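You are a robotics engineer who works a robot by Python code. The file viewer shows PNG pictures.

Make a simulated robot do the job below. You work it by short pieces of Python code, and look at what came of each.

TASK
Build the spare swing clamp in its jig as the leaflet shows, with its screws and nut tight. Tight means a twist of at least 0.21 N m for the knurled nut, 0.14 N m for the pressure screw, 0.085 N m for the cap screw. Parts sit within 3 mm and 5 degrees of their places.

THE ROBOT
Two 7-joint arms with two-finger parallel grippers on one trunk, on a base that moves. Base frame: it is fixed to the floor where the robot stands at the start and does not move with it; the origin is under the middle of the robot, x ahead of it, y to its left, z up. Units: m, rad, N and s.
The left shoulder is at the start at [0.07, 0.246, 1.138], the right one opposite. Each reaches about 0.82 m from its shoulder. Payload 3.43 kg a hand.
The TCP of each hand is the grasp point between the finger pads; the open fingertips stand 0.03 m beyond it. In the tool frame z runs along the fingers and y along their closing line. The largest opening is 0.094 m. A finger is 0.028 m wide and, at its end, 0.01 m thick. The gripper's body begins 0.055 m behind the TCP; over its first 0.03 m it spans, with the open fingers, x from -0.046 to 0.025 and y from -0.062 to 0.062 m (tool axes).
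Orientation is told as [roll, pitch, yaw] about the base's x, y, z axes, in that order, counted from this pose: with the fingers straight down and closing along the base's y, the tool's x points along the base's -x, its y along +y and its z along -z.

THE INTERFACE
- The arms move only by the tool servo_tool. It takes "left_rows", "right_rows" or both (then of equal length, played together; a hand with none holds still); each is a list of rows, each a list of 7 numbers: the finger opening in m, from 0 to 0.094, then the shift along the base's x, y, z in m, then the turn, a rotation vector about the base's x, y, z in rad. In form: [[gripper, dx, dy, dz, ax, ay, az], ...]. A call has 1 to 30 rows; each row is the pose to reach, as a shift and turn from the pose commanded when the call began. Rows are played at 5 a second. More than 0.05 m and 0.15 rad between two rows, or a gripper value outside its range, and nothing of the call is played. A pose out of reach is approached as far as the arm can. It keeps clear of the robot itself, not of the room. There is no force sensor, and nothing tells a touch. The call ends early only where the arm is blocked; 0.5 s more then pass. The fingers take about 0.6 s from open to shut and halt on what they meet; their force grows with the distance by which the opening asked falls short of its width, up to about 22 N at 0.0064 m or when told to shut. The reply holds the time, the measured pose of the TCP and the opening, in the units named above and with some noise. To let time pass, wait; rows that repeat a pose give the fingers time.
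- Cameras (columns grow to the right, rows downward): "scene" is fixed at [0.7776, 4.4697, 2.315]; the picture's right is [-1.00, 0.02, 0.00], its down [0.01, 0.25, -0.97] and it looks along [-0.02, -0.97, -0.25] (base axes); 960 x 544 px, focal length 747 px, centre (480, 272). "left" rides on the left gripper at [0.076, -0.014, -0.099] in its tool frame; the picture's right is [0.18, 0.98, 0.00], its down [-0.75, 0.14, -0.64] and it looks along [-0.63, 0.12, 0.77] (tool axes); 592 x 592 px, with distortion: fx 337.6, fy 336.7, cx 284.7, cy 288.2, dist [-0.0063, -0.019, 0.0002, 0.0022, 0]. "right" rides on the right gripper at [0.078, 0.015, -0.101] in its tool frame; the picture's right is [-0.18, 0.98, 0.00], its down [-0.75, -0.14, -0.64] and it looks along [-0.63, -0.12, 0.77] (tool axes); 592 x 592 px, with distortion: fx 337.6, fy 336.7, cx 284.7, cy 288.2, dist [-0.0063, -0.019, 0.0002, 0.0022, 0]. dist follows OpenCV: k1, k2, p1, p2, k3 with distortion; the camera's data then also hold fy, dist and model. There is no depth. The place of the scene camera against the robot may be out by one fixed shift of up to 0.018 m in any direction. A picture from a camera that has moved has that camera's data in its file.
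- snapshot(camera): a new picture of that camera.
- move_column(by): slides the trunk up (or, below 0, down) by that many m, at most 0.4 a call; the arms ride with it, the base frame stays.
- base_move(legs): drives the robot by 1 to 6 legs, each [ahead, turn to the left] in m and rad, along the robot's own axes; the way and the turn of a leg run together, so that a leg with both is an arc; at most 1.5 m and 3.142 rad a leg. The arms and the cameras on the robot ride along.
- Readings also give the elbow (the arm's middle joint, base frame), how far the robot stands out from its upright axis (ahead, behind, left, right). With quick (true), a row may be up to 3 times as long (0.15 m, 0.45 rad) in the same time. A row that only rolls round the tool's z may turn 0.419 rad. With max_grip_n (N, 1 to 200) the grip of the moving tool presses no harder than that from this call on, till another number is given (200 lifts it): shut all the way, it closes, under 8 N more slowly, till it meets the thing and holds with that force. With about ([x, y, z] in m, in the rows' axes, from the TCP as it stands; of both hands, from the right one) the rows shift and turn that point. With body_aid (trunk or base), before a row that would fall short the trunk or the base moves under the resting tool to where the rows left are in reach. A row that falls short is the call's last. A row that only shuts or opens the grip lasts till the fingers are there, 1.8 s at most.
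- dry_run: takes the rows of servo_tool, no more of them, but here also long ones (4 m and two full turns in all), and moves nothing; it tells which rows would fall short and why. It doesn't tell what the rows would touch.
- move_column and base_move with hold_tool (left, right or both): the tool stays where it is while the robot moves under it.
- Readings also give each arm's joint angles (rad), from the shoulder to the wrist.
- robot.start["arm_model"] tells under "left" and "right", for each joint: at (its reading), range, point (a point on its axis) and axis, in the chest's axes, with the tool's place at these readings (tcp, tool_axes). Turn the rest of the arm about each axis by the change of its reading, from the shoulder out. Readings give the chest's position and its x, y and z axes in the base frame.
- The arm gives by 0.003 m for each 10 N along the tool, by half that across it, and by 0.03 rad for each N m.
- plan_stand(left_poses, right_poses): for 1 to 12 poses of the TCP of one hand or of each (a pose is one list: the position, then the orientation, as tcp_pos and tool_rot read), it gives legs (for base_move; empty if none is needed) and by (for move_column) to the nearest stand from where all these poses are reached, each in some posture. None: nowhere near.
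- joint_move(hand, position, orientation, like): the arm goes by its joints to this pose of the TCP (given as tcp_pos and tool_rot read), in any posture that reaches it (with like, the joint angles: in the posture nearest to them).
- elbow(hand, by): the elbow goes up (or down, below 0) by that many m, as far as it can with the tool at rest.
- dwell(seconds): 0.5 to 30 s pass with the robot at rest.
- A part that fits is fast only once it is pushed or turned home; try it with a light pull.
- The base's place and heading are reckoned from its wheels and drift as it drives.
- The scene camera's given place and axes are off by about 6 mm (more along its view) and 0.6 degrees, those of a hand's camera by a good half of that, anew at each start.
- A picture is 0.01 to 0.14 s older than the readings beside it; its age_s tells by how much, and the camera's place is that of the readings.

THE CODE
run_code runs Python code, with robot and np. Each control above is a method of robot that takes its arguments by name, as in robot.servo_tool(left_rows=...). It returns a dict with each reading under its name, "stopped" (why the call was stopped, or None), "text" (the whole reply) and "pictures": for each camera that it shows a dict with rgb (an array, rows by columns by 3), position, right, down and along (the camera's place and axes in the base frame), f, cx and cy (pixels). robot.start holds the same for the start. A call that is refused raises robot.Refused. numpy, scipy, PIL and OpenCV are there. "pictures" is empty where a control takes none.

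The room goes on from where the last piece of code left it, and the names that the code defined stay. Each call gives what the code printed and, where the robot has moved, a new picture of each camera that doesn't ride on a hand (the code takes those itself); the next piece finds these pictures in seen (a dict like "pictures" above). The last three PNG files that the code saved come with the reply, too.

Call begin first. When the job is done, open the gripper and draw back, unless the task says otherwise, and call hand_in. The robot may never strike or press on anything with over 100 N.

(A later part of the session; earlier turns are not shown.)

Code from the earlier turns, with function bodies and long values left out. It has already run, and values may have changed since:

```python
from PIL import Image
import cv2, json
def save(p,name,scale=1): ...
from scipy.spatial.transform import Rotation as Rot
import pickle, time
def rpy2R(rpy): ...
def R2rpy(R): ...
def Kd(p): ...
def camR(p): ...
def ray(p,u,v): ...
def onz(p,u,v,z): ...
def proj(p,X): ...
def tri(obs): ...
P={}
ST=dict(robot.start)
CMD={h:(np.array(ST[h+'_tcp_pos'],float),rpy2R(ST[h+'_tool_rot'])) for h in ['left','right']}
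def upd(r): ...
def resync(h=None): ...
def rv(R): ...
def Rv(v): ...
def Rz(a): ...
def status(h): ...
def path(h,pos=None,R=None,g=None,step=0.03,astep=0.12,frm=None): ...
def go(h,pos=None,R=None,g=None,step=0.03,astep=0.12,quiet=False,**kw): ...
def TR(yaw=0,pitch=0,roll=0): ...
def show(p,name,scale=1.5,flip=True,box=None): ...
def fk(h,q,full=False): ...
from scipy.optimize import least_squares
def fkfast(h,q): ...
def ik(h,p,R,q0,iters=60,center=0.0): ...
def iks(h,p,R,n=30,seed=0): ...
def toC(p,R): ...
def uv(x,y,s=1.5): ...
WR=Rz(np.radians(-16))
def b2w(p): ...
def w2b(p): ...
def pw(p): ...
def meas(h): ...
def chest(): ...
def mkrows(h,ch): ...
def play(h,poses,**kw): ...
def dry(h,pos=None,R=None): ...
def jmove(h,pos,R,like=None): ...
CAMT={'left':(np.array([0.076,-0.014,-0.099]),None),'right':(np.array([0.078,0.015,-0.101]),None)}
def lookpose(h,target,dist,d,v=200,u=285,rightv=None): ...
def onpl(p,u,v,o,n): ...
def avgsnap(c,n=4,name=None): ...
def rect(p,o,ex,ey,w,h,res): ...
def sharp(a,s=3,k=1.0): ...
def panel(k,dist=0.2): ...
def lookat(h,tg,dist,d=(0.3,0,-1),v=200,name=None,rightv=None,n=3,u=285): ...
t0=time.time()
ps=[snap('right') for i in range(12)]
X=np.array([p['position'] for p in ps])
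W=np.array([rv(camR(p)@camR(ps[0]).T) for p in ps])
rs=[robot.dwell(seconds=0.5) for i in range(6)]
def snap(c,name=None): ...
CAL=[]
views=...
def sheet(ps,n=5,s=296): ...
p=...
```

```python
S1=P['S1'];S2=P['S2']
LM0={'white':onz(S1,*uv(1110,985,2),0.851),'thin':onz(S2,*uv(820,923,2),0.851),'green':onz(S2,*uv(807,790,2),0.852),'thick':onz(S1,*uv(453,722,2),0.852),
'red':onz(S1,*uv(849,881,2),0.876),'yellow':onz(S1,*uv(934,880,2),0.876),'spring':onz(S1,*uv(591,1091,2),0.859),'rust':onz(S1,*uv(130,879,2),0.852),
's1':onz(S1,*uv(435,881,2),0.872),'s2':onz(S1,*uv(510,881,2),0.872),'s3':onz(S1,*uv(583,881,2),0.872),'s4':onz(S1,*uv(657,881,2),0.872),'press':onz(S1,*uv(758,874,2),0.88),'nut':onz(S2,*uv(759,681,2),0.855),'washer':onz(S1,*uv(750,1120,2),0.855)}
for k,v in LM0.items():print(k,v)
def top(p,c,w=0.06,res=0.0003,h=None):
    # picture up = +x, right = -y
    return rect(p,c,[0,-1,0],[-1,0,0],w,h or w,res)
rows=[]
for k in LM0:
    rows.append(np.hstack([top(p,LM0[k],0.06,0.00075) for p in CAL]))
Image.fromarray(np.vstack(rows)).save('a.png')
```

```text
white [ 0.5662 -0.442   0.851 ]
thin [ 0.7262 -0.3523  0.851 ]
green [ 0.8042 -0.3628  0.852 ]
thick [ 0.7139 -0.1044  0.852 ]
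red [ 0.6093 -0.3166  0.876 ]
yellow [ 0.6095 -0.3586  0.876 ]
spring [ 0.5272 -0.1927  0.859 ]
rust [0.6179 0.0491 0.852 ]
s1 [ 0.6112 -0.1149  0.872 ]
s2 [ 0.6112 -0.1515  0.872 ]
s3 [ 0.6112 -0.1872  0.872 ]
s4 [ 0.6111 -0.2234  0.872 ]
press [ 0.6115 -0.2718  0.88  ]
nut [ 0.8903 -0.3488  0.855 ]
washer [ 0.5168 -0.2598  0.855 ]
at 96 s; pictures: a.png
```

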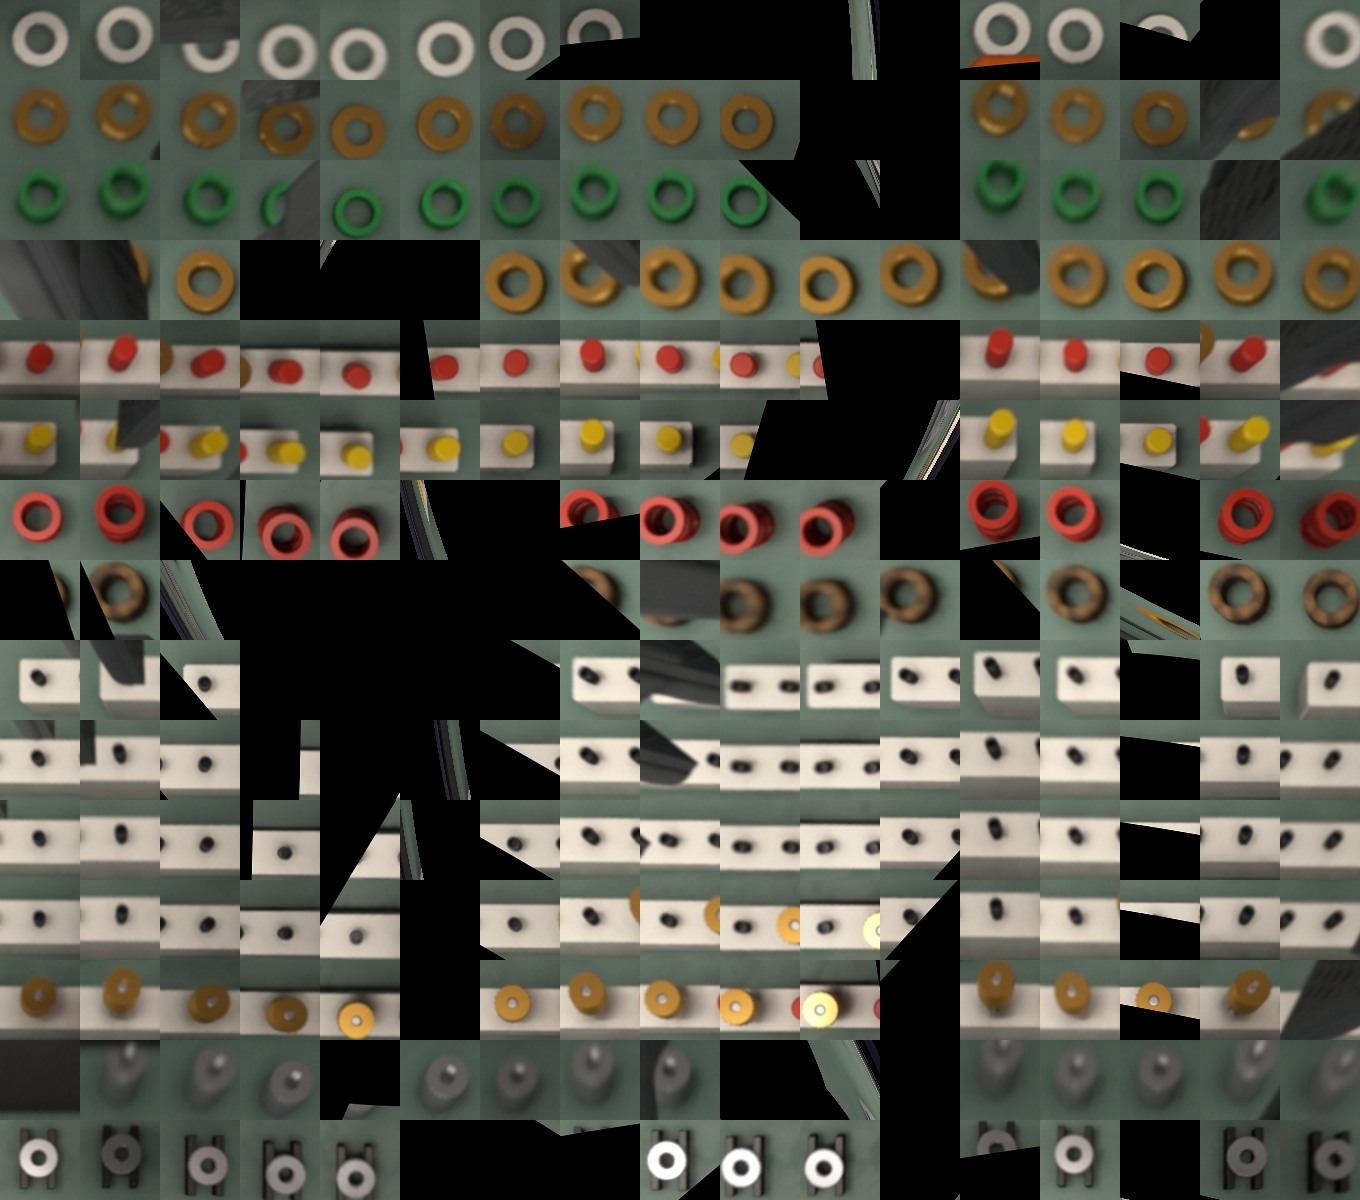

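```python
from scipy import ndimage as ndi
def score(a,kind):
    a=a.astype(np.float32);r,g,b=a[...,0],a[...,1],a[...,2];s=r+g+b+1
    return {'white':r,'brass':(r-b),'green':(g-r)-0*s,'red':r-g,'yellow':(r+g)/2-b,'dark':-r,'blue':b-r,'grey':r-g}[kind]
KIND={'white':'white','thin':'brass','thick':'brass','rust':'brass','green':'green','red':'red','yellow':'yellow','spring':'red','s1':'dark','s2':'dark','s3':'dark','s4':'dark','blue':'blue'}
def blob(p,c,kind,w=0.07,res=0.0003,rad=0.02,frac=0.5,dbg=False):
    a=top(p,c,w,res);s=cv2.GaussianBlur(score(a,kind),(0,0),1);n=s.shape[0]
    valid=a.sum(2)>0
    yy,xx=np.mgrid[:n,:n];rr=np.hypot(xx-n/2+.5,yy-n/2+.5)*res
    if kind=='dark':
        m=rr<0.011;lo=np.percentile(s[m],25);hi=np.percentile(s[m],97)
    else:
        lo=np.median(s[valid]);hi=np.percentile(s[(rr<rad)&valid],80 if rad>0.015 else 88)
    m=ndi.binary_fill_holes((s>lo+(hi-lo)*frac)&valid);lab,k=ndi.label(m)
    best=None
    for i in range(1,k+1):
        mm=lab==i;A=mm.sum()*res*res
        if A<2e-5 or mm[0].any() or mm[-1].any() or mm[:,0].any() or mm[:,-1].any():continue
        cy,cx=ndi.center_of_mass(mm);dd=np.hypot(cx-n/2,cy-n/2)
        if best is None or dd<best[0]:best=(dd,cx,cy,A,mm)
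    if best is None:return None
    _,cx,cy,A,mm=best
    X=np.array(c)+np.array([-(cy+.5-n/2)*res,-(cx+.5-n/2)*res,0])
    return (X,2*np.sqrt(A/np.pi),a,mm) if dbg else (X,2*np.sqrt(A/np.pi))
VAL={'white':[0,1,3,4,5,6,13,16],'thin':[0,1,2,4,5,6,7,8,9,12,13,14],'green':[0,1,2,4,5,6,7,8,12,13,14,16],'thick':[2,6,8,9,10,11,13,14,15,16],'red':[0,1,2,3,4,6,7,8,9,12,13,14,15],'yellow':[0,2,3,4,5,6,7,8,12,13,14,15],'spring':[0,1,3,4,8,9,10,12,13,15,16],'s1':[0,2,7,9,10,11,12,13,15,16],'s2':[0,1,2,7,9,10,11,12,13,15,16],'s3':[0,1,2,3,7,8,9,10,11,12,13,15,16],'s4':[0,1,2,3,4,6,7,8,9,10,12,13,15,16]}
OBS=[]
for k,idx in VAL.items():
    ds=[]
    for i in idx:
        c=LM0[k]
        o=blob(CAL[i],c,KIND[k],w=0.08,rad=0.014 if k in('red','yellow') else 0.022)
        if o: o=blob(CAL[i],o[0],KIND[k],w=0.07,rad=0.014 if k in('red','yellow') else 0.022)
        if o: OBS.append((i,k,proj(CAL[i],o[0])[0]));ds.append(round(o[1]*1000,1))
    print(k,ds)
def camat(p,mount,t,R,dx=np.zeros(6)):
    # mount: (pos, R) in tool frame
    R=Rv(dx[3:])@R;t=t+dx[:3];Rc=R@mount[1]
    q=dict(p);q['position']=t+R@mount[0];q['right'],q['down'],q['along']=Rc.T;return q
def nominal(h):
    s=1 if h=='left' else -1
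    M=np.array([[0.1847*s,0.9828,0],[-0.7536,0.1417*s,-0.6420],[-0.6309,0.1185*s,0.7668]]).T
    u,_,vt=np.linalg.svd(M)
    return (np.array([0.076,-0.014,-0.099]) if h=='left' else np.array([0.078,0.015,-0.101]),u@vt)
def toolpose(p,src):
    if src in('cmd','tcp'):return p[src]
    m=nominal(p['cam']);R=camR(p)@m[1].T;t=p['position']-R@m[0]
    if src=='cam':return t,R
    L=[(t,R),p['tcp']]+([p['cmd']] if src=='all' else [])
    return np.mean([l[0] for l in L],0),Rot.from_matrix([l[1] for l in L]).mean().as_matrix()
def BA(CAL,OBS,src,h,sp=0.0007,sr=0.0015,spx=0.3,LMi=None):
    LMi=LMi or LM0
    keys=sorted({o[1] for o in OBS});n=len(CAL);m0=nominal(h);tp=[toolpose(p,src) for p in CAL]
    by=[[o for o in OBS if o[0]==i] for i in range(n)]
    def f(x):
        mount=(m0[0]+x[:3],Rv(x[3:6])@m0[1]);L=x[6:6+3*len(keys)].reshape(-1,3);D=x[6+3*len(keys):].reshape(-1,6);r=[]
        for i in range(n):
            if not by[i]:continue
            q=camat(CAL[i],mount,*tp[i],D[i]);r.append((proj(q,[L[keys.index(o[1])] for o in by[i]])-np.array([o[2] for o in by[i]])).ravel()/spx)
        return np.concatenate(r+[(D/np.r_[[sp]*3,[sr]*3]).ravel(),x[:3]/0.004,x[3:6]/0.008])
    x0=np.r_[np.zeros(6),np.array([LMi[k] for k in keys]).ravel(),np.zeros(6*n)]
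    s=least_squares(f,x0,loss='soft_l1',f_scale=1.5,x_scale=0.001);x=s.x
    D=x[6+3*len(keys):].reshape(-1,6);cov=np.linalg.inv(s.jac.T@s.jac)
    print(src,'cost',round(s.cost,1),'px',(s.fun[:2*len(OBS)].std()*spx).round(2),'mount',(x[:6]*1000).round(2),'+-',(np.sqrt(np.diag(cov))[:6]*1000).round(2),'D',(D.std(0)*1000).round(2))
    return (m0[0]+x[:3],Rv(x[3:6])@m0[1]),dict(zip(keys,x[6:6+3*len(keys)].reshape(-1,3))),D
RES={s:BA(CAL,OBS,s,'right') for s in ['cmd','tcp','cam','two','all']}
print(RES['all'][1])
```

```text
white [np.float64(40.6), np.float64(41.5), np.float64(41.7), np.float64(41.3), np.float64(41.4), np.float64(40.9), np.float64(40.4), np.float64(42.4)]
thin [np.float64(40.9), np.float64(41.7), np.float64(41.7), np.float64(40.7), np.float64(41.3), np.float64(40.8), np.float64(41.3), np.float64(40.8), np.float64(40.8), np.float64(42.3), np.float64(40.8), np.float64(41.2)]
green [np.float64(38.1), np.float64(39.8), np.float64(39.6), np.float64(36.5), np.float64(37.8), np.float64(37.4), np.float64(38.8), np.float64(37.2), np.float64(40.8), np.float64(38.4), np.float64(38.1), np.float64(40.9)]
thick [np.float64(44.8), np.float64(44.2), np.float64(45.1), np.float64(45.1), np.float64(44.3), np.float64(45.1), np.float64(44.7), np.float64(44.9), np.float64(46.1), np.float64(45.5)]
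red [np.float64(20.2), np.float64(21.5), np.float64(21.8), np.float64(21.4), np.float64(19.6), np.float64(19.2), np.float64(20.6), np.float64(19.6), np.float64(19.7), np.float64(22.3), np.float64(19.9), np.float64(19.3), np.float64(23.4)]
yellow [np.float64(20.2), np.float64(22.2), np.float64(21.3), np.float64(19.5), np.float64(20.8), np.float64(19.5), np.float64(20.4), np.float64(18.8), np.float64(22.7), np.float64(19.9), np.float64(20.0), np.float64(24.2)]
spring [np.float64(37.7), np.float64(40.2), np.float64(39.5), np.float64(38.4), np.float64(40.6), np.float64(40.7), np.float64(39.2), np.float64(41.8), np.float64(39.8), np.float64(40.4), np.float64(43.2)]
s1 [np.float64(11.6), np.float64(11.0), np.float64(13.4), np.float64(12.4), np.float64(12.0), np.float64(12.4), np.float64(13.3), np.float64(11.9), np.float64(12.4), np.float64(12.0)]
s2 [np.float64(11.3), np.float64(12.1), np.float64(11.0), np.float64(12.9), np.float64(12.4), np.float64(11.9), np.float64(12.4), np.float64(13.2), np.float64(11.8), np.float64(12.3), np.float64(12.1)]
s3 [np.float64(11.1), np.float64(12.0), np.float64(11.1), np.float64(10.9), np.float64(12.6), np.float64(12.2), np.float64(12.1), np.float64(11.8), np.float64(12.2), np.float64(13.0), np.float64(11.6), np.float64(12.3), np.float64(12.6)]
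s4 [np.float64(10.8), np.float64(11.9), np.float64(11.2), np.float64(11.2), np.float64(11.7), np.float64(11.0), np.float64(12.3), np.float64(12.0), np.float64(11.9), np.float64(11.6), np.float64(12.8), np.float64(11.5), np.float64(12.4), np.float64(12.6)]
cmd cost 52.0 px 0.17 mount [ 1.46  1.74  0.81 -0.68 -1.13 -4.02] +- [0.56 0.49 1.24 1.22 1.36 2.16] D [0.47 0.3  0.36 0.97 0.8  1.68]
tcp cost 45.3 px 0.16 mount [ 1.09  2.06 -0.91  0.32 -0.77 -2.58] +- [0.57 0.51 1.28 1.18 1.31 2.21] D [0.54 0.51 0.51 0.55 0.46 0.72]
cam cost 47.8 px 0.16 mount [ 1.69  2.54 -0.96 -0.47 -0.13 -4.43] +- [0.58 0.52 1.33 1.2  1.32 2.35] D [0.84 0.46 0.47 0.47 0.49 0.92]
two cost 37.8 px 0.16 mount [ 1.41  2.22 -0.98 -0.06 -0.47 -3.7 ] +- [0.56 0.5  1.24 1.18 1.3  2.18] D [0.42 0.4  0.37 0.48 0.37 0.52]
all cost 36.2 px 0.16 mount [ 1.46  2.09 -0.35 -0.19 -0.81 -3.71] +- [0.55 0.48 1.23 1.17 1.3  2.12] D [0.33 0.28 0.32 0.52 0.38 0.74]
{'green': array([ 0.7924, -0.3549,  0.8669]), 'red': array([ 0.6037, -0.3104,  0.8899]), 's1': array([ 0.6047, -0.1162,  0.8848]), 's2': array([ 0.6046, -0.1512,  0.8848]), 's3': array([ 0.6045, -0.1862,  0.8849]), 's4': array([ 0.6044, -0.2212,  0.8849]), 'spring': array([ 0.5233, -0.1906,  0.8757]), 'thick': array([ 0.7035, -0.1058,  0.8664]), 'thin': array([ 0.7188, -0.3459,  0.8632]), 'white': array([ 0.5623, -0.432 ,  0.8648]), 'yellow': array([ 0.6034, -0.3502,  0.8903])}
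at 96 s; pictures: none, as the robot has not moved
```

```python
MOUNT={'right':RES['all'][0],'left':nominal('left')};LM=dict(RES['all'][1])
go('right',[0.42,-0.36,1.12],TR(0),quiet=True)
CALL=[]
views=[(0.5,0.25,1.08,0,-5,0),(0.5,0.36,1.1,0,-10,0),(0.52,0.25,1.08,60,-10,0),(0.55,0.12,1.06,95,-10,0),(0.5,0.1,1.06,50,-10,0),(0.5,0.08,1.06,0,-5,0),(0.55,0.1,1.06,-40,-10,0),(0.56,0.14,1.06,-80,-15,0),(0.58,0.05,1.08,-110,-10,0),(0.56,0.0,1.08,-70,-15,0),(0.52,0.0,1.08,-30,-15,0),(0.5,0.0,1.06,0,-5,0),(0.5,-0.05,1.08,0,-15,15),(0.52,-0.03,1.08,45,-15,0),(0.55,-0.03,1.08,80,-10,0),(0.47,0.05,1.12,0,-20,-15),(0.5,0.12,1.0,0,-15,0)]
for x,y,z,ya,pi,ro in views:
    R=TR(ya,pi,ro);d=dry('left',[x,y,z],R)
    if 'every' not in d: print((x,y,z,ya,pi,ro),d[:120]);continue
    go('left',[x,y,z],R,quiet=True,astep=0.14);upd(robot.dwell(seconds=0.5))
    CALL.append(snap('left'))
print(len(CALL));status('left')
Image.fromarray(sheet(CALL)).save('a.png')
L2=P['L2']
LM0.update(LM)
LM0['blue']=onz(L2,*uv(537,685),0.866);LM0['cap']=onz(L2,*uv(477,566),0.867);LM0['rust']=onz(P['R2'],*uv(91,558),0.866);LM0['rod']=onz(L2,*uv(172,587),0.868)
KL=['blue','cap','rust','thick','spring','s1','s2','s3','s4','red','yellow']
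print({k:LM0[k] for k in ['blue','cap','rust','rod']})
Image.fromarray(np.vstack([np.hstack([top(p,LM0[k],0.06,0.00075) for p in CALL]) for k in KL])).save('b.png')
```

```text
17
left pos [0.4999 0.1199 0.9986] rpy [ -0.2 -14.9  -0.2] open 0.0941 err mm [-0.1 -0.1 -1.4] deg [-0.17  0.1  -0.2 ] q [ 2.44  0.47  0.73  1.96 -0.88 -1.09  1.42] stop None
{'blue': array([0.4643, 0.1235, 0.866 ]), 'cap': array([0.5538, 0.1829, 0.867 ]), 'rust': array([0.6138, 0.0378, 0.866 ]), 'rod': array([0.4894, 0.4337, 0.868 ])}
at 137 s; pictures: scene, a.png, b.png
```

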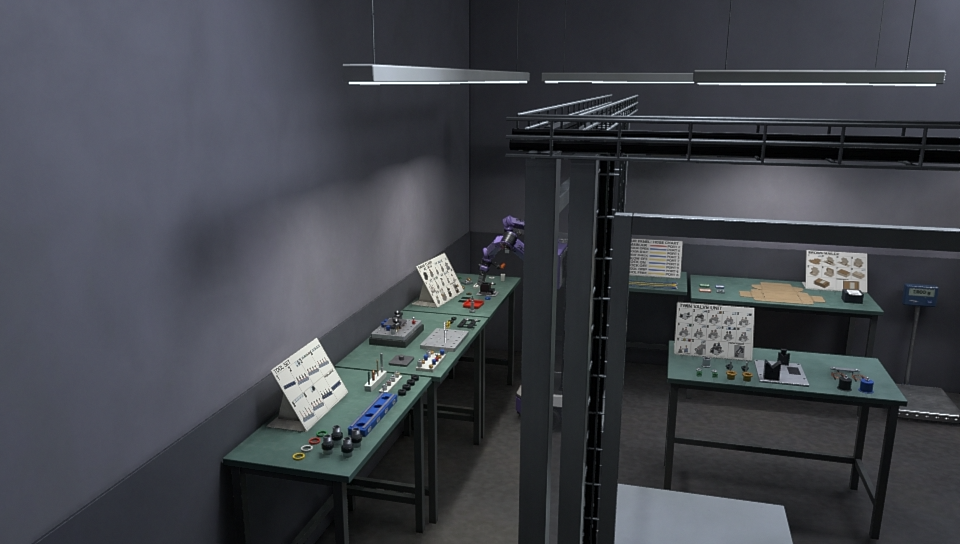

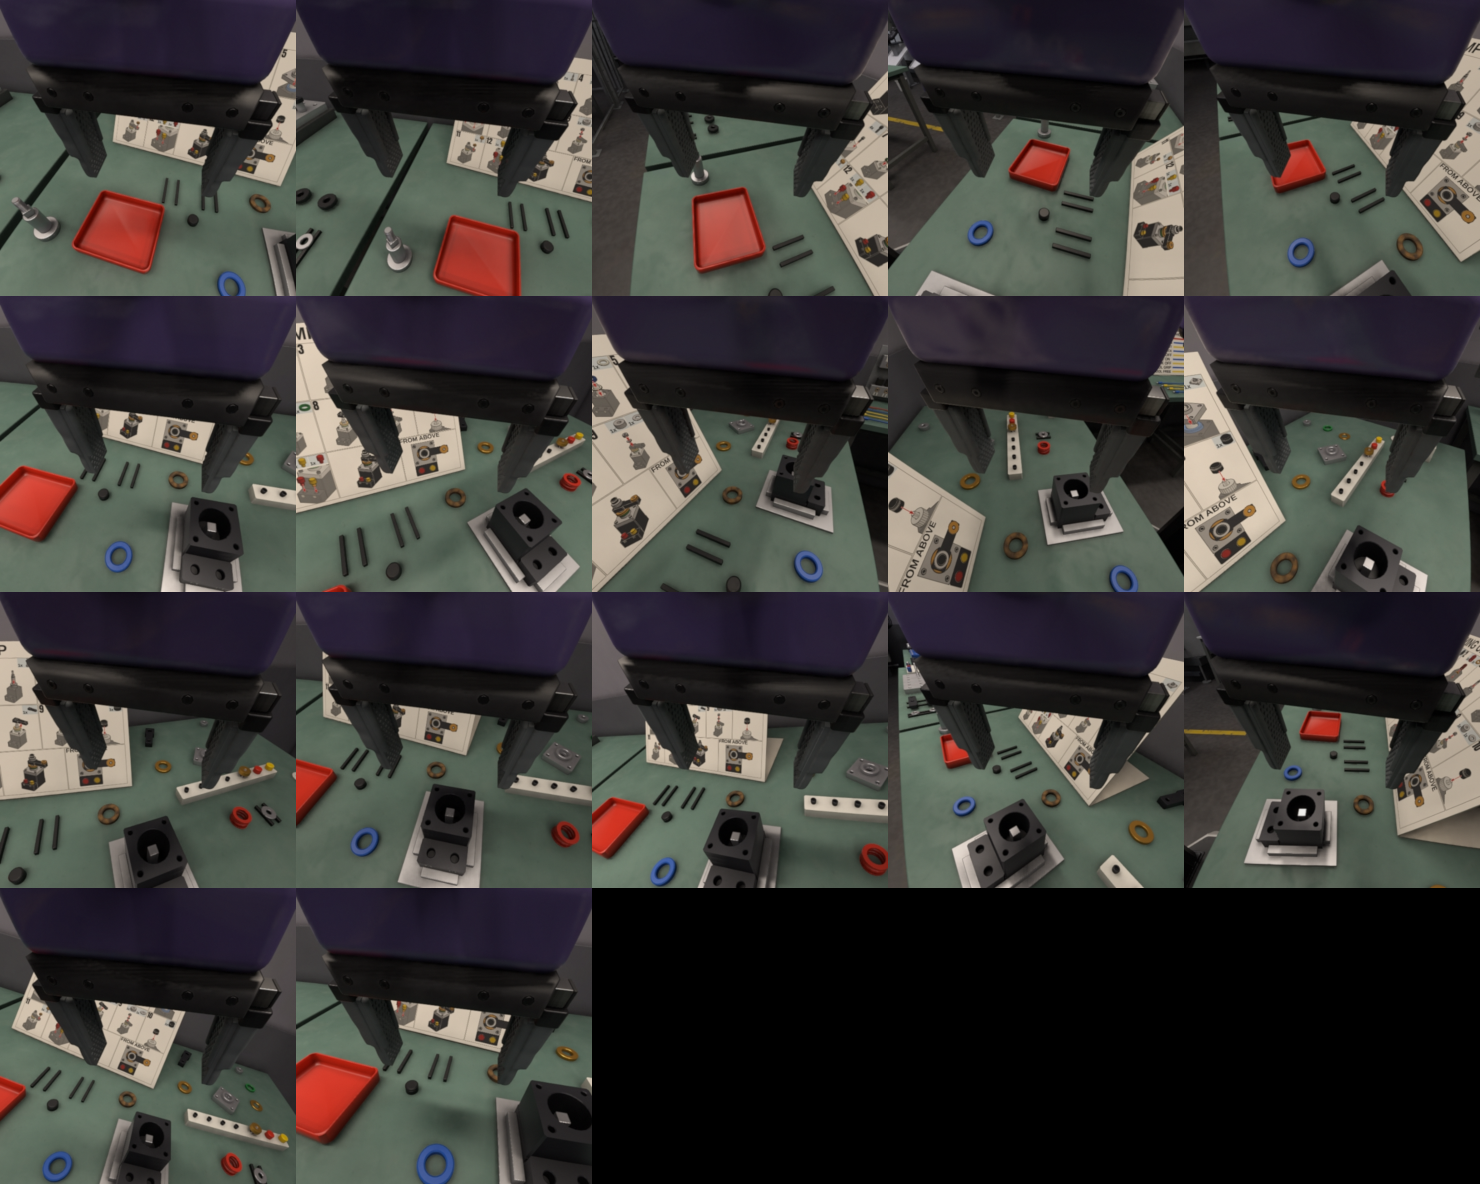

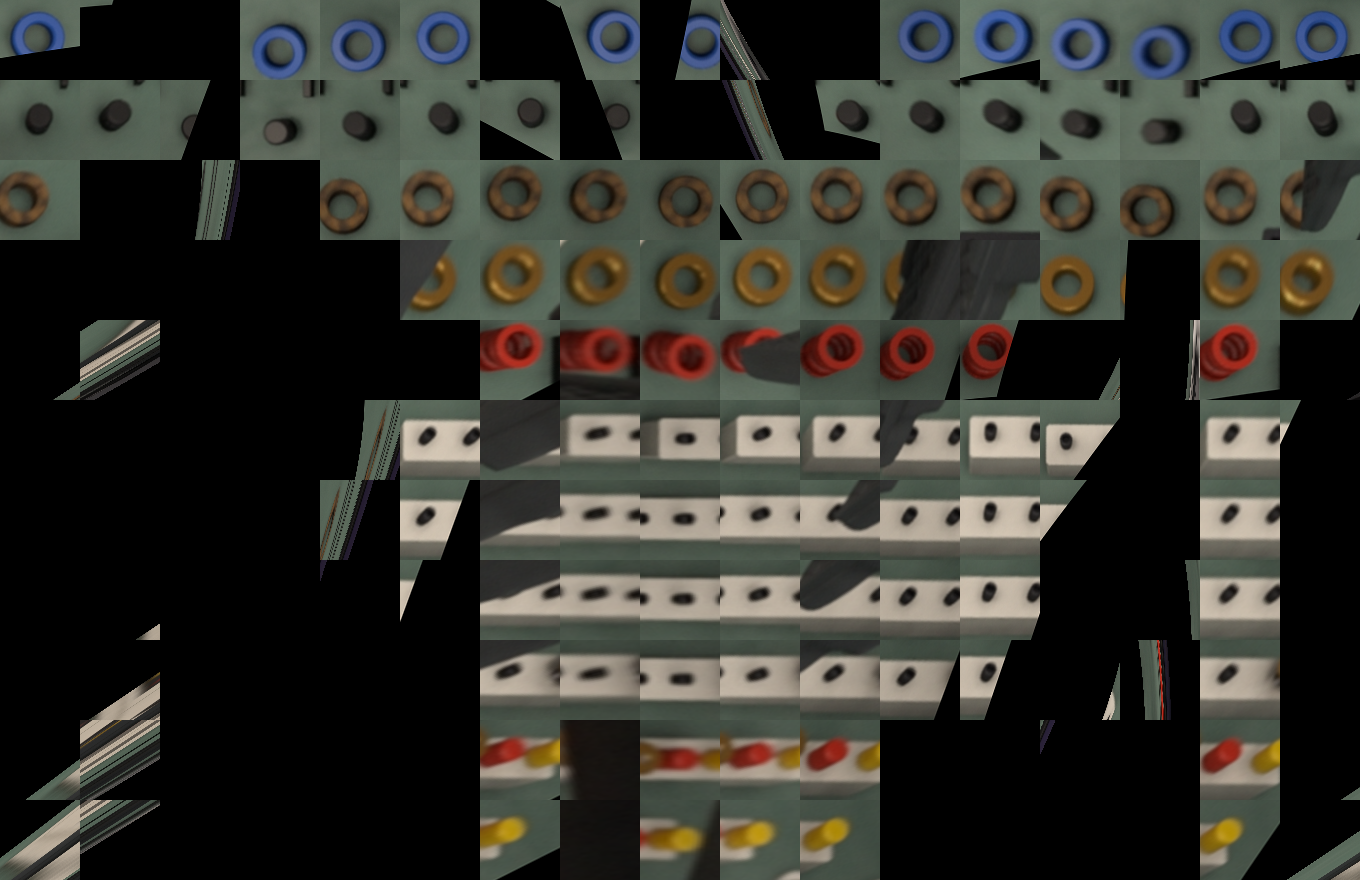

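```python
KIND['cap']='grey';KIND['post']='white'
LM0['post']=tri([(CALL[5],*uv(211*2,(527-296)*2,1)),(CALL[14],*uv((1302-1184)*2,(812-592)*2,1)),(CALL[8],*uv((1075-888)*2,(493-296)*2,1))])[0];print(LM0['post'])
VALL={'blue':[3,4,5,7,11,12,13,14,15,16],'cap':[0,1,3,4,5,6,10,11,12,13,14,15,16],'rust':[0,4,5,6,7,8,9,10,11,12,13,14,15],'thick':[6,7,8,9,10,13,15,16],'spring':[6,8,10,11,15],'s1':[5,8,9,10,12,13,15],'s2':[5,8,9,11,12,15],'s3':[8,9,11,12,15],'s4':[8,9,11,12,15],'post':[5,6,8,9,10,11,12,13,14,15,16]}
OBSL=[]
for k,idx in VALL.items():
    ds=[]
    for i in idx:
        rad=0.014 if k in('cap','post') else 0.022
        o=blob(CALL[i],LM0[k],KIND[k],w=0.08 if k!='post' else 0.04,rad=rad)
        if o: o=blob(CALL[i],o[0],KIND[k],w=0.07 if k!='post' else 0.03,rad=rad)
        if o: OBSL.append((i,k,proj(CALL[i],o[0])[0]));ds.append(float(round(o[1]*1000,1)))
    print(k,ds)
RL={s:BA(CALL,OBSL,s,'left') for s in ['cmd','two','all']}
for k,v in RL['all'][1].items(): print(k,v,((v-LM[k])*1000).round(1) if k in LM else '')
```

```text
[ 0.5072 -0.0014  0.9302]
blue [40.0, 39.8, 39.5, 40.0, 40.1, 40.7, 41.1, 41.0, 39.8, 38.8]
cap [21.3, 22.9, 21.1, 22.3, 22.2, 20.8, 23.0, 23.2, 24.8, 24.3, 23.2, 22.7, 23.3]
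rust [39.6, 38.9, 39.3, 39.5, 39.9, 39.0, 39.1, 39.3, 39.2, 39.7, 39.3, 39.2, 39.7]
thick [42.8, 43.2, 42.3, 42.4, 42.8, 42.0, 43.0, 44.0]
spring [43.2, 42.8, 40.8, 39.0, 41.5]
s1 [12.1, 11.8, 11.4, 11.7, 11.7, 11.9]
s2 [12.5, 12.0, 12.0, 11.7, 11.8, 12.1]
s3 [12.1, 12.0, 12.0, 12.0, 12.3]
s4 [12.4, 12.0, 12.3, 11.9, 12.6]
post [12.5, 12.7, 12.5, 12.1, 13.1, 12.9, 12.9, 12.5, 12.5, 12.9, 12.2]
cmd cost 26.6 px 0.12 mount [ 7.79 -4.49 -8.5   3.01  0.05 -0.15] +- [0.63 0.48 1.81 1.18 1.49 1.94] D [0.26 0.31 0.2  0.65 0.49 1.34]
two cost 17.2 px 0.1 mount [ 8.03 -4.19 -6.17  3.03  0.38  1.98] +- [0.63 0.47 1.85 1.16 1.46 1.95] D [0.21 0.31 0.28 0.36 0.26 0.76]
all cost 15.4 px 0.1 mount [ 7.97 -4.29 -6.93  3.01  0.21  1.27] +- [0.62 0.47 1.82 1.16 1.44 1.92] D [0.17 0.27 0.2  0.34 0.25 0.61]
blue [0.4584 0.1172 0.8674] 
cap [0.5498 0.1773 0.8672] 
post [ 0.5044 -0.0055  0.9215] 
rust [0.6108 0.0414 0.8676] 
s1 [ 0.6039 -0.1162  0.8847] [-0.7 -0.1 -0.1]
s2 [ 0.6037 -0.151   0.8847] [-0.9  0.1 -0.1]
s3 [ 0.6034 -0.1859  0.8848] [-1.   0.3 -0.1]
s4 [ 0.6031 -0.2207  0.8849] [-1.3  0.5 -0. ]
spring [ 0.5224 -0.1902  0.8744] [-0.9  0.4 -1.3]
thick [ 0.7029 -0.1064  0.8657] [-0.6 -0.5 -0.6]
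at 137 s; pictures: none, as the robot has not moved
```

```python
MOUNT['left']=RL['all'][0]
for k in['blue','cap','post','rust']:LM[k]=RL['all'][1][k]
def cal(p):
    if 'raw' in p: p=dict(p,**p['raw'])
    q=camat(p,MOUNT[p['cam']],*toolpose(p,'all'));q['raw']={k:p[k] for k in['position','right','down','along']};q['tool']=toolpose(p,'all');return q
def shot(h,name=None,n=1,wait=True):
    if wait: upd(robot.dwell(seconds=0.5))
    p=snap(h)
    if n>1:p['rgb']=np.mean([p['rgb'].astype(np.float32)]+[snap(h)['rgb'].astype(np.float32) for i in range(n-1)],0).round().astype(np.uint8)
    p=cal(p);ALL.append(p)
    if name:P[name]=p
    return p
ALL=[]
CAMT={h:MOUNT[h] for h in MOUNT}
def lookat(h,tg,dist,d=(0.3,0,-1),v=200,name=None,rightv=None,n=2,u=285,zmin=None):
    t,R=lookpose(h,tg,dist,d,v=v,u=u,rightv=rightv)
    dd=dry(h,t,R)
    if 'every' not in dd: print(dd);return None
    go(h,t,R,quiet=True,astep=0.14);return shot(h,name,n)
def gam(a,g=0.6): return (255*(a/255.)**g).astype(np.uint8)
go('left',[0.5,0.1,1.05],quiet=True)
JB=[]
for d,rv_ in [((0,0,-1),None),((0.5,0,-1),None),((0,-0.5,-1),(1,0,0)),((0,0.5,-1),(-1,0,0))]:
    t,R=lookpose('left',[0.495,-0.005,0.93],0.19,d,v=110,rightv=rv_);print(t,np.degrees(R2rpy(R)))
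    p=lookat('left',[0.495,-0.005,0.93],0.19,d,v=110,rightv=rv_,n=3)
    if p:JB.append(p)
Image.fromarray(np.vstack([np.hstack([gam(top(p,[0.495,-0.005,0.93],0.14,0.0002)) for p in JB[i:i+2]]) for i in(0,2)])).save('a.png')
```

```text
[ 0.557  -0.0022  0.9985] [ -2.1118  11.8182 -10.8125]
[ 0.5198 -0.0022  1.019 ] [  2.8547 -14.2869 -10.9223]
[ 0.4978 -0.0298  1.019 ] [   2.8547  -14.2869 -100.9223]
[0.4922 0.0198 1.019 ] [  2.8547 -14.2869  79.0777]
at 151 s; pictures: scene, a.png
```

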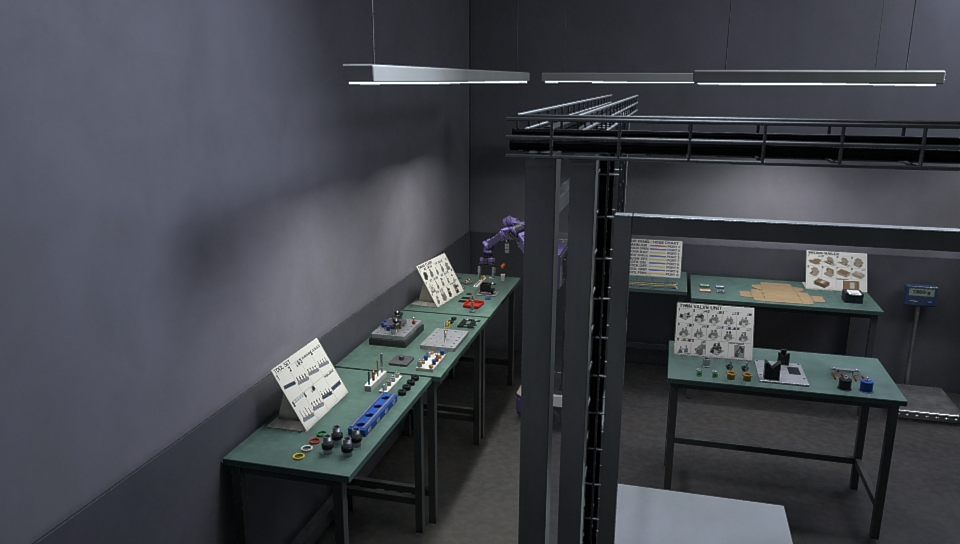

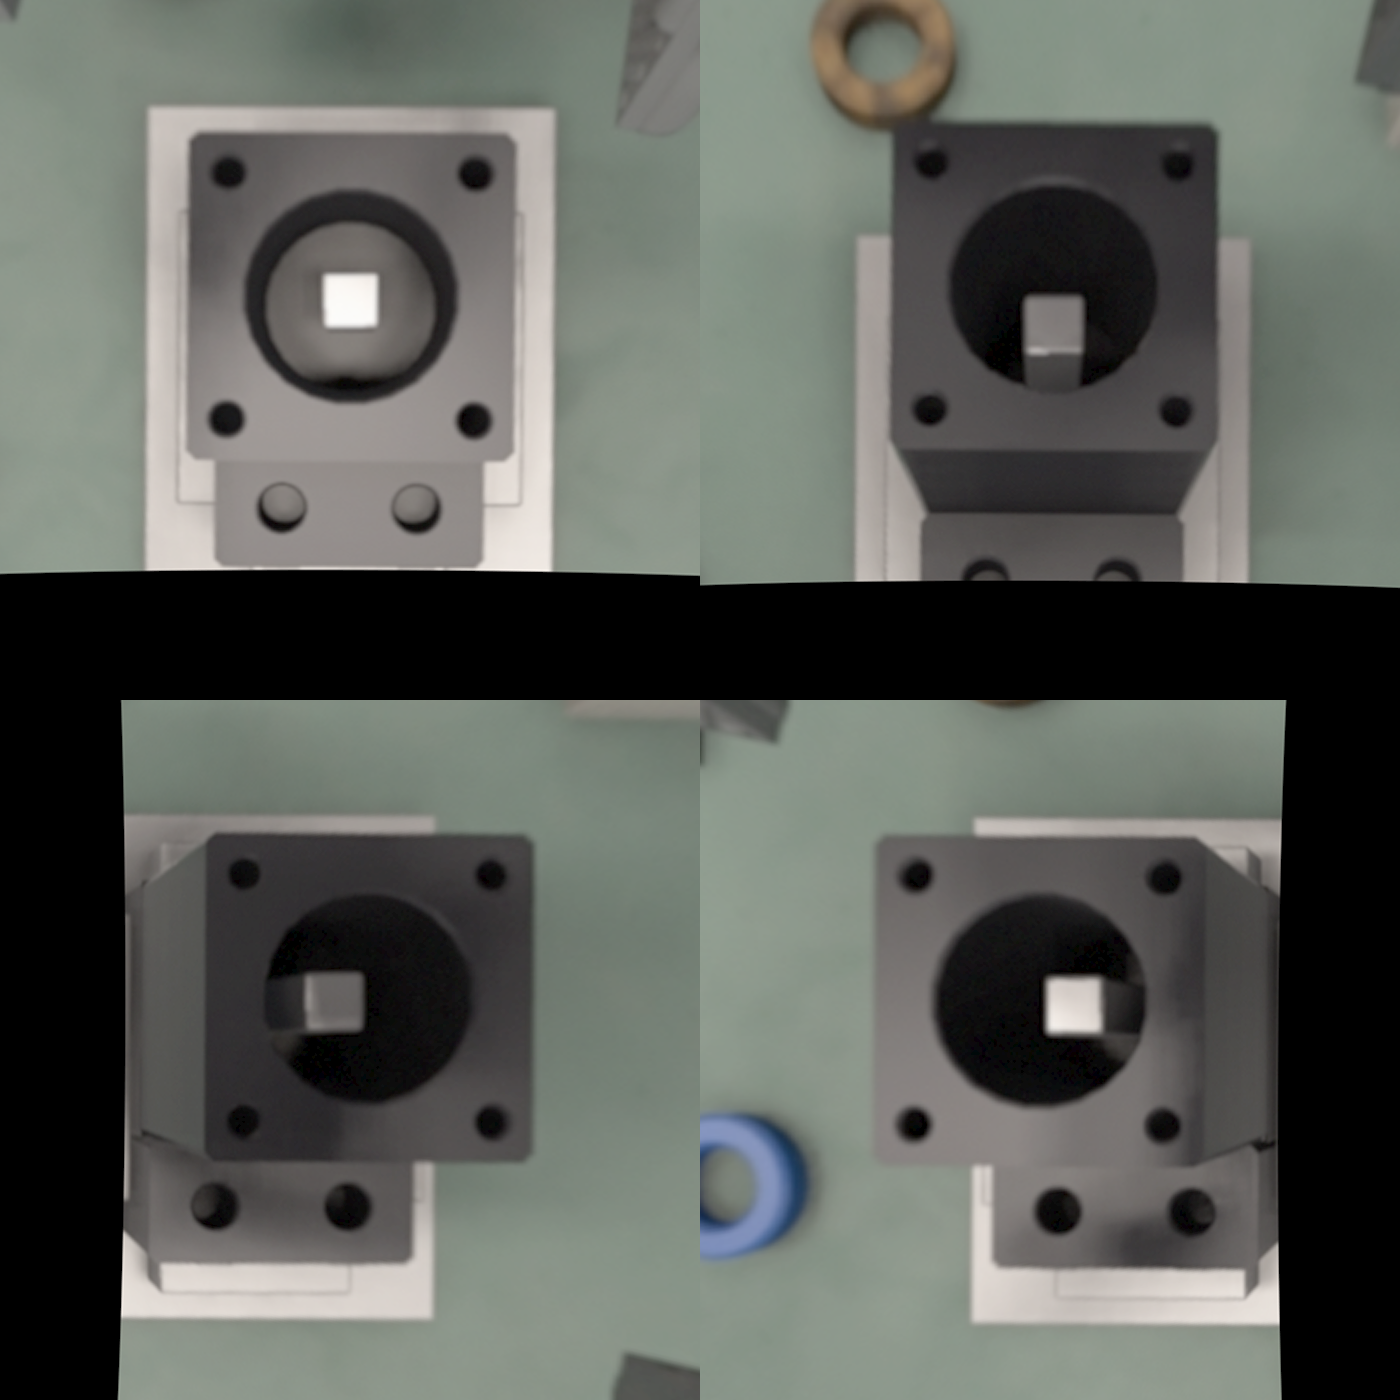

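```python
go('left',[0.5,0.15,1.08],TR(0),quiet=True,astep=0.14)
go('right',[0.48,-0.16,1.05],TR(90),g=0.03,astep=0.14)
t,R=lookpose('left',[0.48,-0.16,1.04],0.24,(0,-1,-0.25),v=170,rightv=(1,0,0));print(t,np.degrees(R2rpy(R)),dry('left',t,R))
for o in iks('left',*toC(t,R),n=12): print(o[0].round(2),round(o[1],2),o[2].round(2))
```

```text
right pos [ 0.4807 -0.1602  1.0504] rpy [ 0.2  0.1 90.1] open 0.0302 err mm [ 0.7 -0.2  0.4] deg [-0.11  0.23  0.08] q [ 1.99  0.76  1.36  1.81 -0.63 -1.93  0.06] stop None
[ 0.4828 -0.0631  1.1088] [  15.0377  -54.0025 -108.2177] every row is in reach
[ 2.01  0.59  1.28  1.77 -0.4  -0.76 -0.78] 0.74 [0.31 0.38 0.1 ]
[1.71 0.62 1.62 1.77 1.92 0.94 2.14] 0.74 [0.32 0.39 0.04]
[ 2.67  0.    0.42  1.77 -2.37  0.98  0.79] 0.29 [0.22 0.24 0.25]
at 157 s; pictures: scene
```

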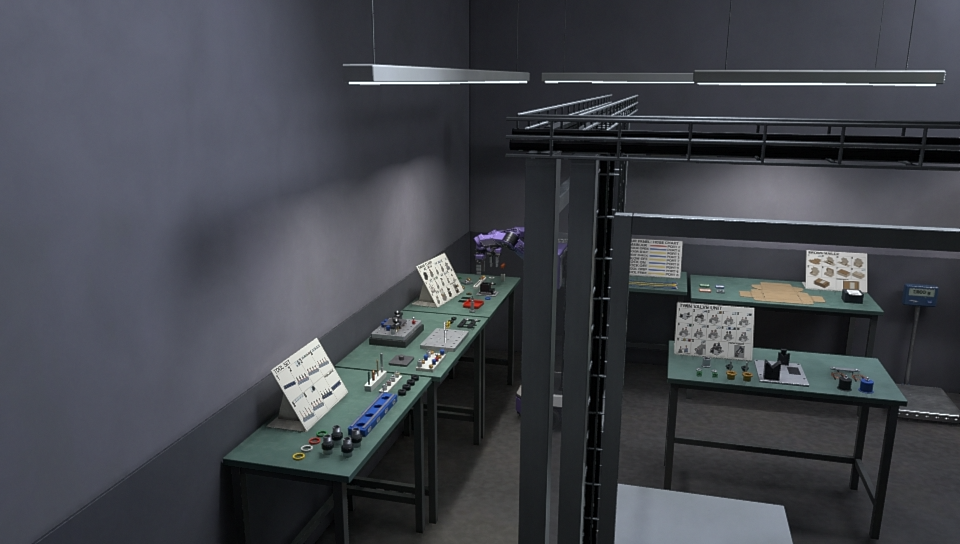

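```python
p=lookat('left',[0.48,-0.16,1.04],0.28,(0,-1,-0.15),v=170,rightv=(1,0,0),name='G1',n=3);status('left')
t,R=meas('right');P['G1']['other']=(t,R)
a=gam(rect(p,CMD['right'][0],[-1,0,0],[0,0,-1],0.2,0.2,0.00025));cv2.drawMarker(a,(400,400),(255,0,0),cv2.MARKER_CROSS,20,1);cv2.line(a,(300,520),(500,520),(255,0,0),1)
go('right',[0.48,-0.18,1.05],quiet=True);go('right',None,TR(0),astep=0.14)
p=shot('left','G2',3)
b=gam(rect(p,CMD['right'][0]+[0,0.015,0],[-1,0,0],[0,0,-1],0.2,0.2,0.00025));cv2.drawMarker(b,(400,400),(255,0,0),cv2.MARKER_CROSS,20,1);cv2.line(b,(300,520),(500,520),(255,0,0),1)
Image.fromarray(np.hstack([a,b])).save('a.png');show(p,'b.png')
```

```text
left pos [ 0.4835 -0.0156  1.1034] rpy [  17.7  -59.2 -110.7] open 0.0941 err mm [ 0.8  1.8 -1.7] deg [ 0.13  0.33 -0.25] q [ 1.72  0.79  1.56  1.85 -0.55 -0.87 -0.73] stop None
right pos [ 0.4795 -0.1802  1.05  ] rpy [-0.1  0.2 -0. ] open 0.0302 err mm [-0.5 -0.2  0. ] deg [-0.06  0.23 -0.04] q [ 2.27  0.73  1.02  1.83 -0.57 -1.7   1.42] stop None
at 165 s; pictures: scene, a.png, b.png
```

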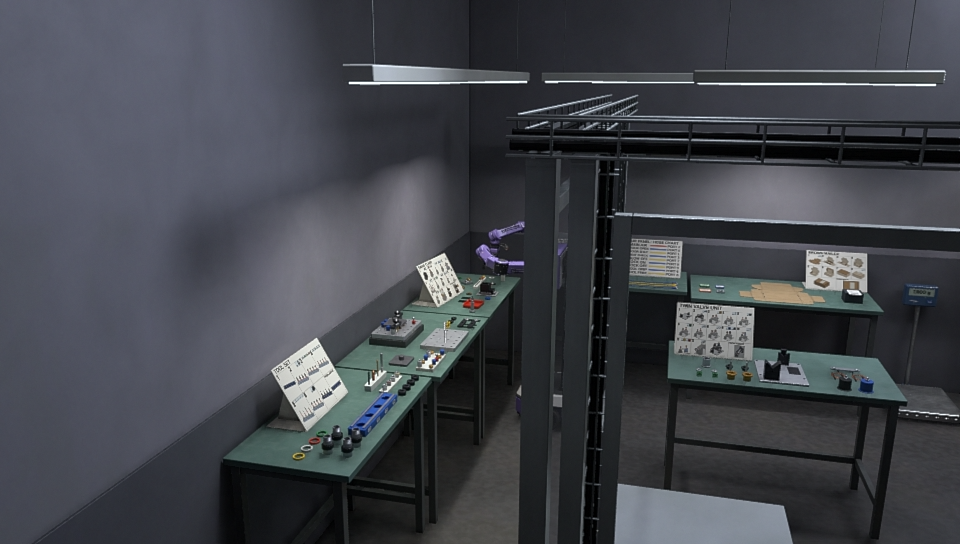

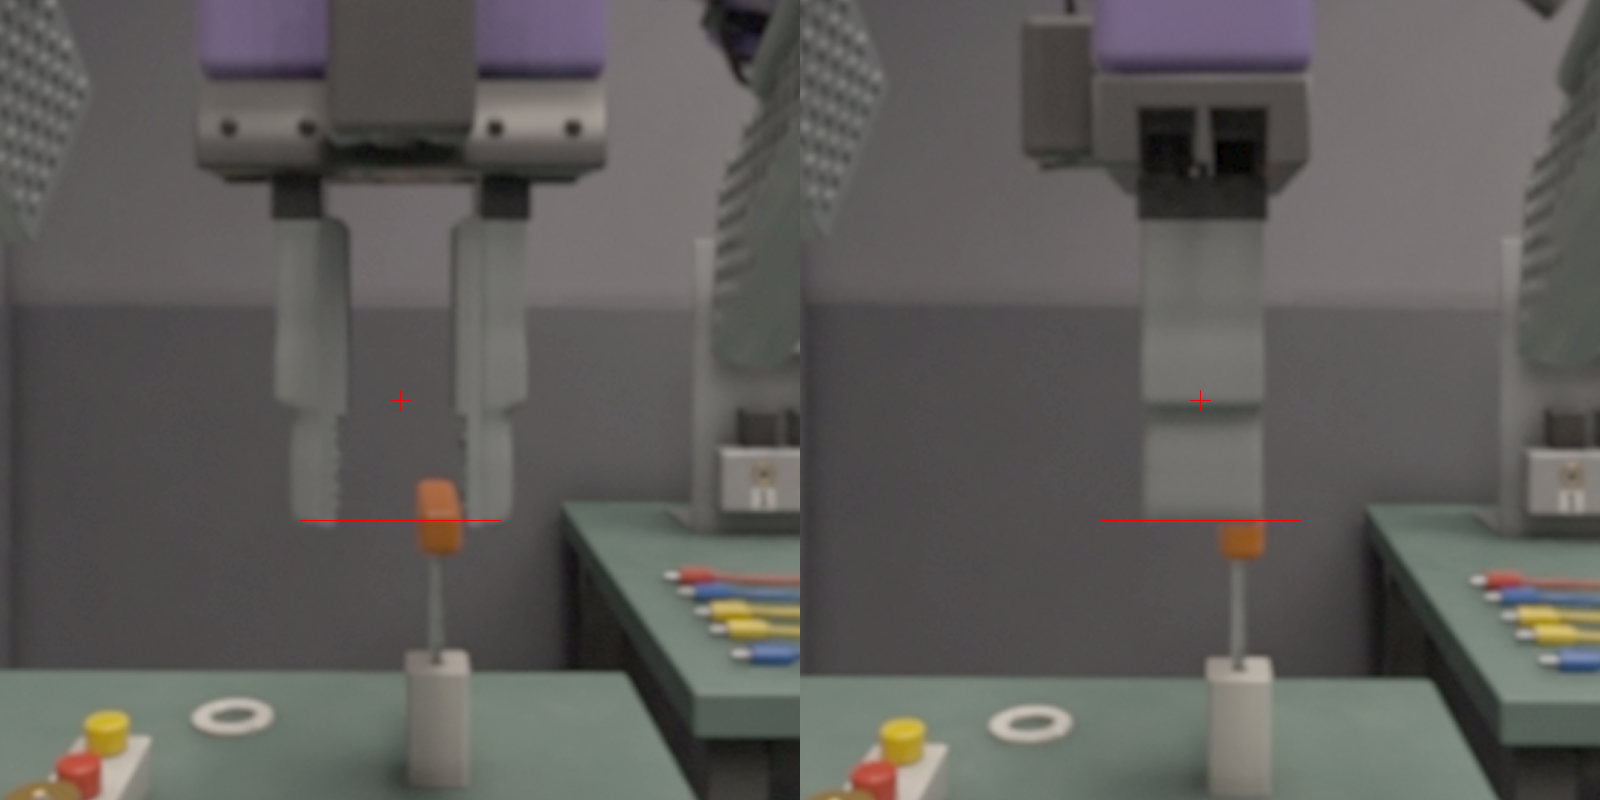

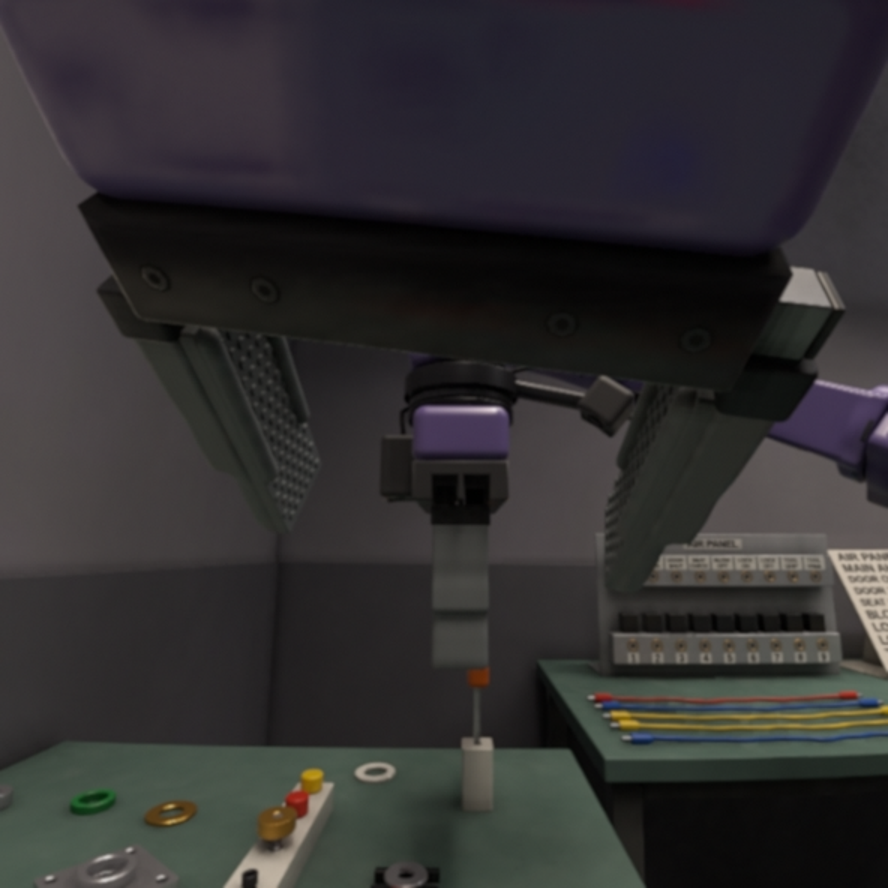

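```python
go('left',[0.48,0.25,1.12],TR(-20),quiet=True,astep=0.14)
go('right',[0.3,-0.38,1.05],TR(90),g=0.094,astep=0.14)
t,R=lookpose('right',[0.25,0,0.7],0.65,(-0.05,0.8,-0.7),v=200,rightv=(-1,0,0));print(t,np.degrees(R2rpy(R)),dry('right',t,R))
p=shot('right','T0');show(p,'a.png')
```

```text
right pos [ 0.3002 -0.3788  1.051 ] rpy [ 0.  -0.1 90.1] open 0.0941 err mm [0.2 1.2 1. ] deg [0.11 0.   0.08] q [ 2.43  1.84  1.16  2.39 -0.25 -2.69  0.19] stop None
[ 0.2772 -0.3737  1.067 ] [ -2.6718 -23.4594 102.6095] every row is in reach
at 172 s; pictures: scene, a.png
```

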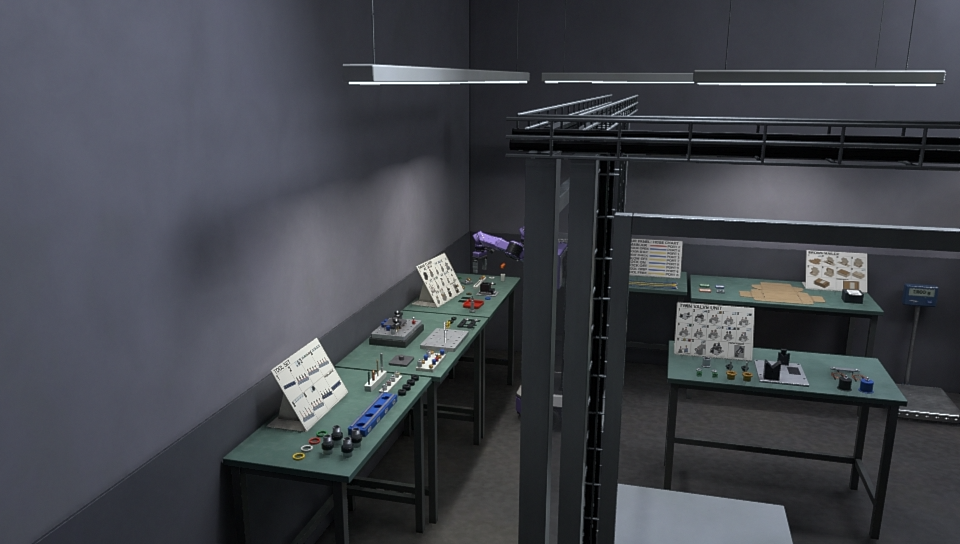

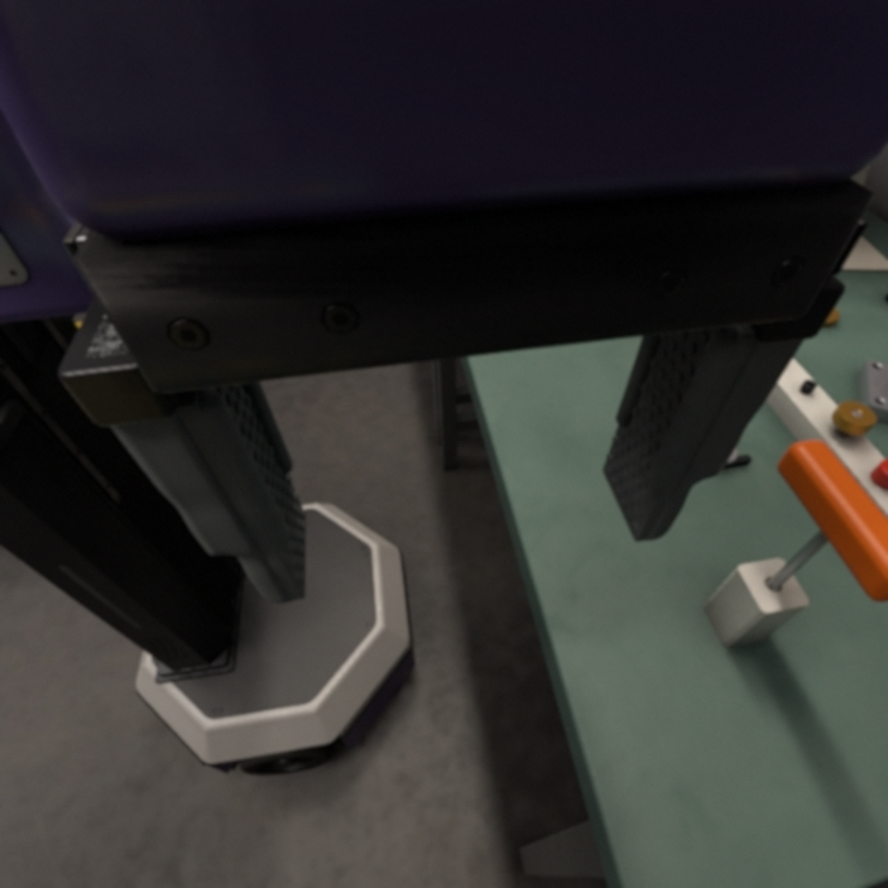

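```python
t,R=lookpose('right',[0.1,0,0.9],0.55,(-0.3,0.8,-0.45),v=200,rightv=(-1,-0.3,0));print(t,np.degrees(R2rpy(R)));d=dry('right',t,R);print(d)
if 'every' in d:
    go('right',t,R,astep=0.14);p=shot('right','T1');
    a=gam(rect(p,[0.15,0,0.95],[1,0,0],[0,0,-1],0.7,0.8,0.001))
    for x in np.arange(-0.1,0.41,0.1):
        cv2.line(a,(int((x-0.15)*1000+350),0),(int((x-0.15)*1000+350),800),(255,255,0),1)
    cv2.line(a,(0,int(400+(0.95-0.862)*1000)),(700,int(400+(0.95-0.862)*1000)),(255,0,0),1)
    Image.fromarray(a).save('a.png')
```

```text
[ 0.23   -0.3366  1.124 ] [ -5.8627 -36.5364 121.5113]
every row is in reach
right pos [ 0.2298 -0.3373  1.1253] rpy [ -6.  -36.4 121.8] open 0.0941 err mm [-0.2 -0.7  1.3] deg [-0.02 -0.16  0.17] q [ 2.32  1.94  1.44  2.29  0.52 -2.71 -0.14] stop None
at 174 s; pictures: scene, a.png
```

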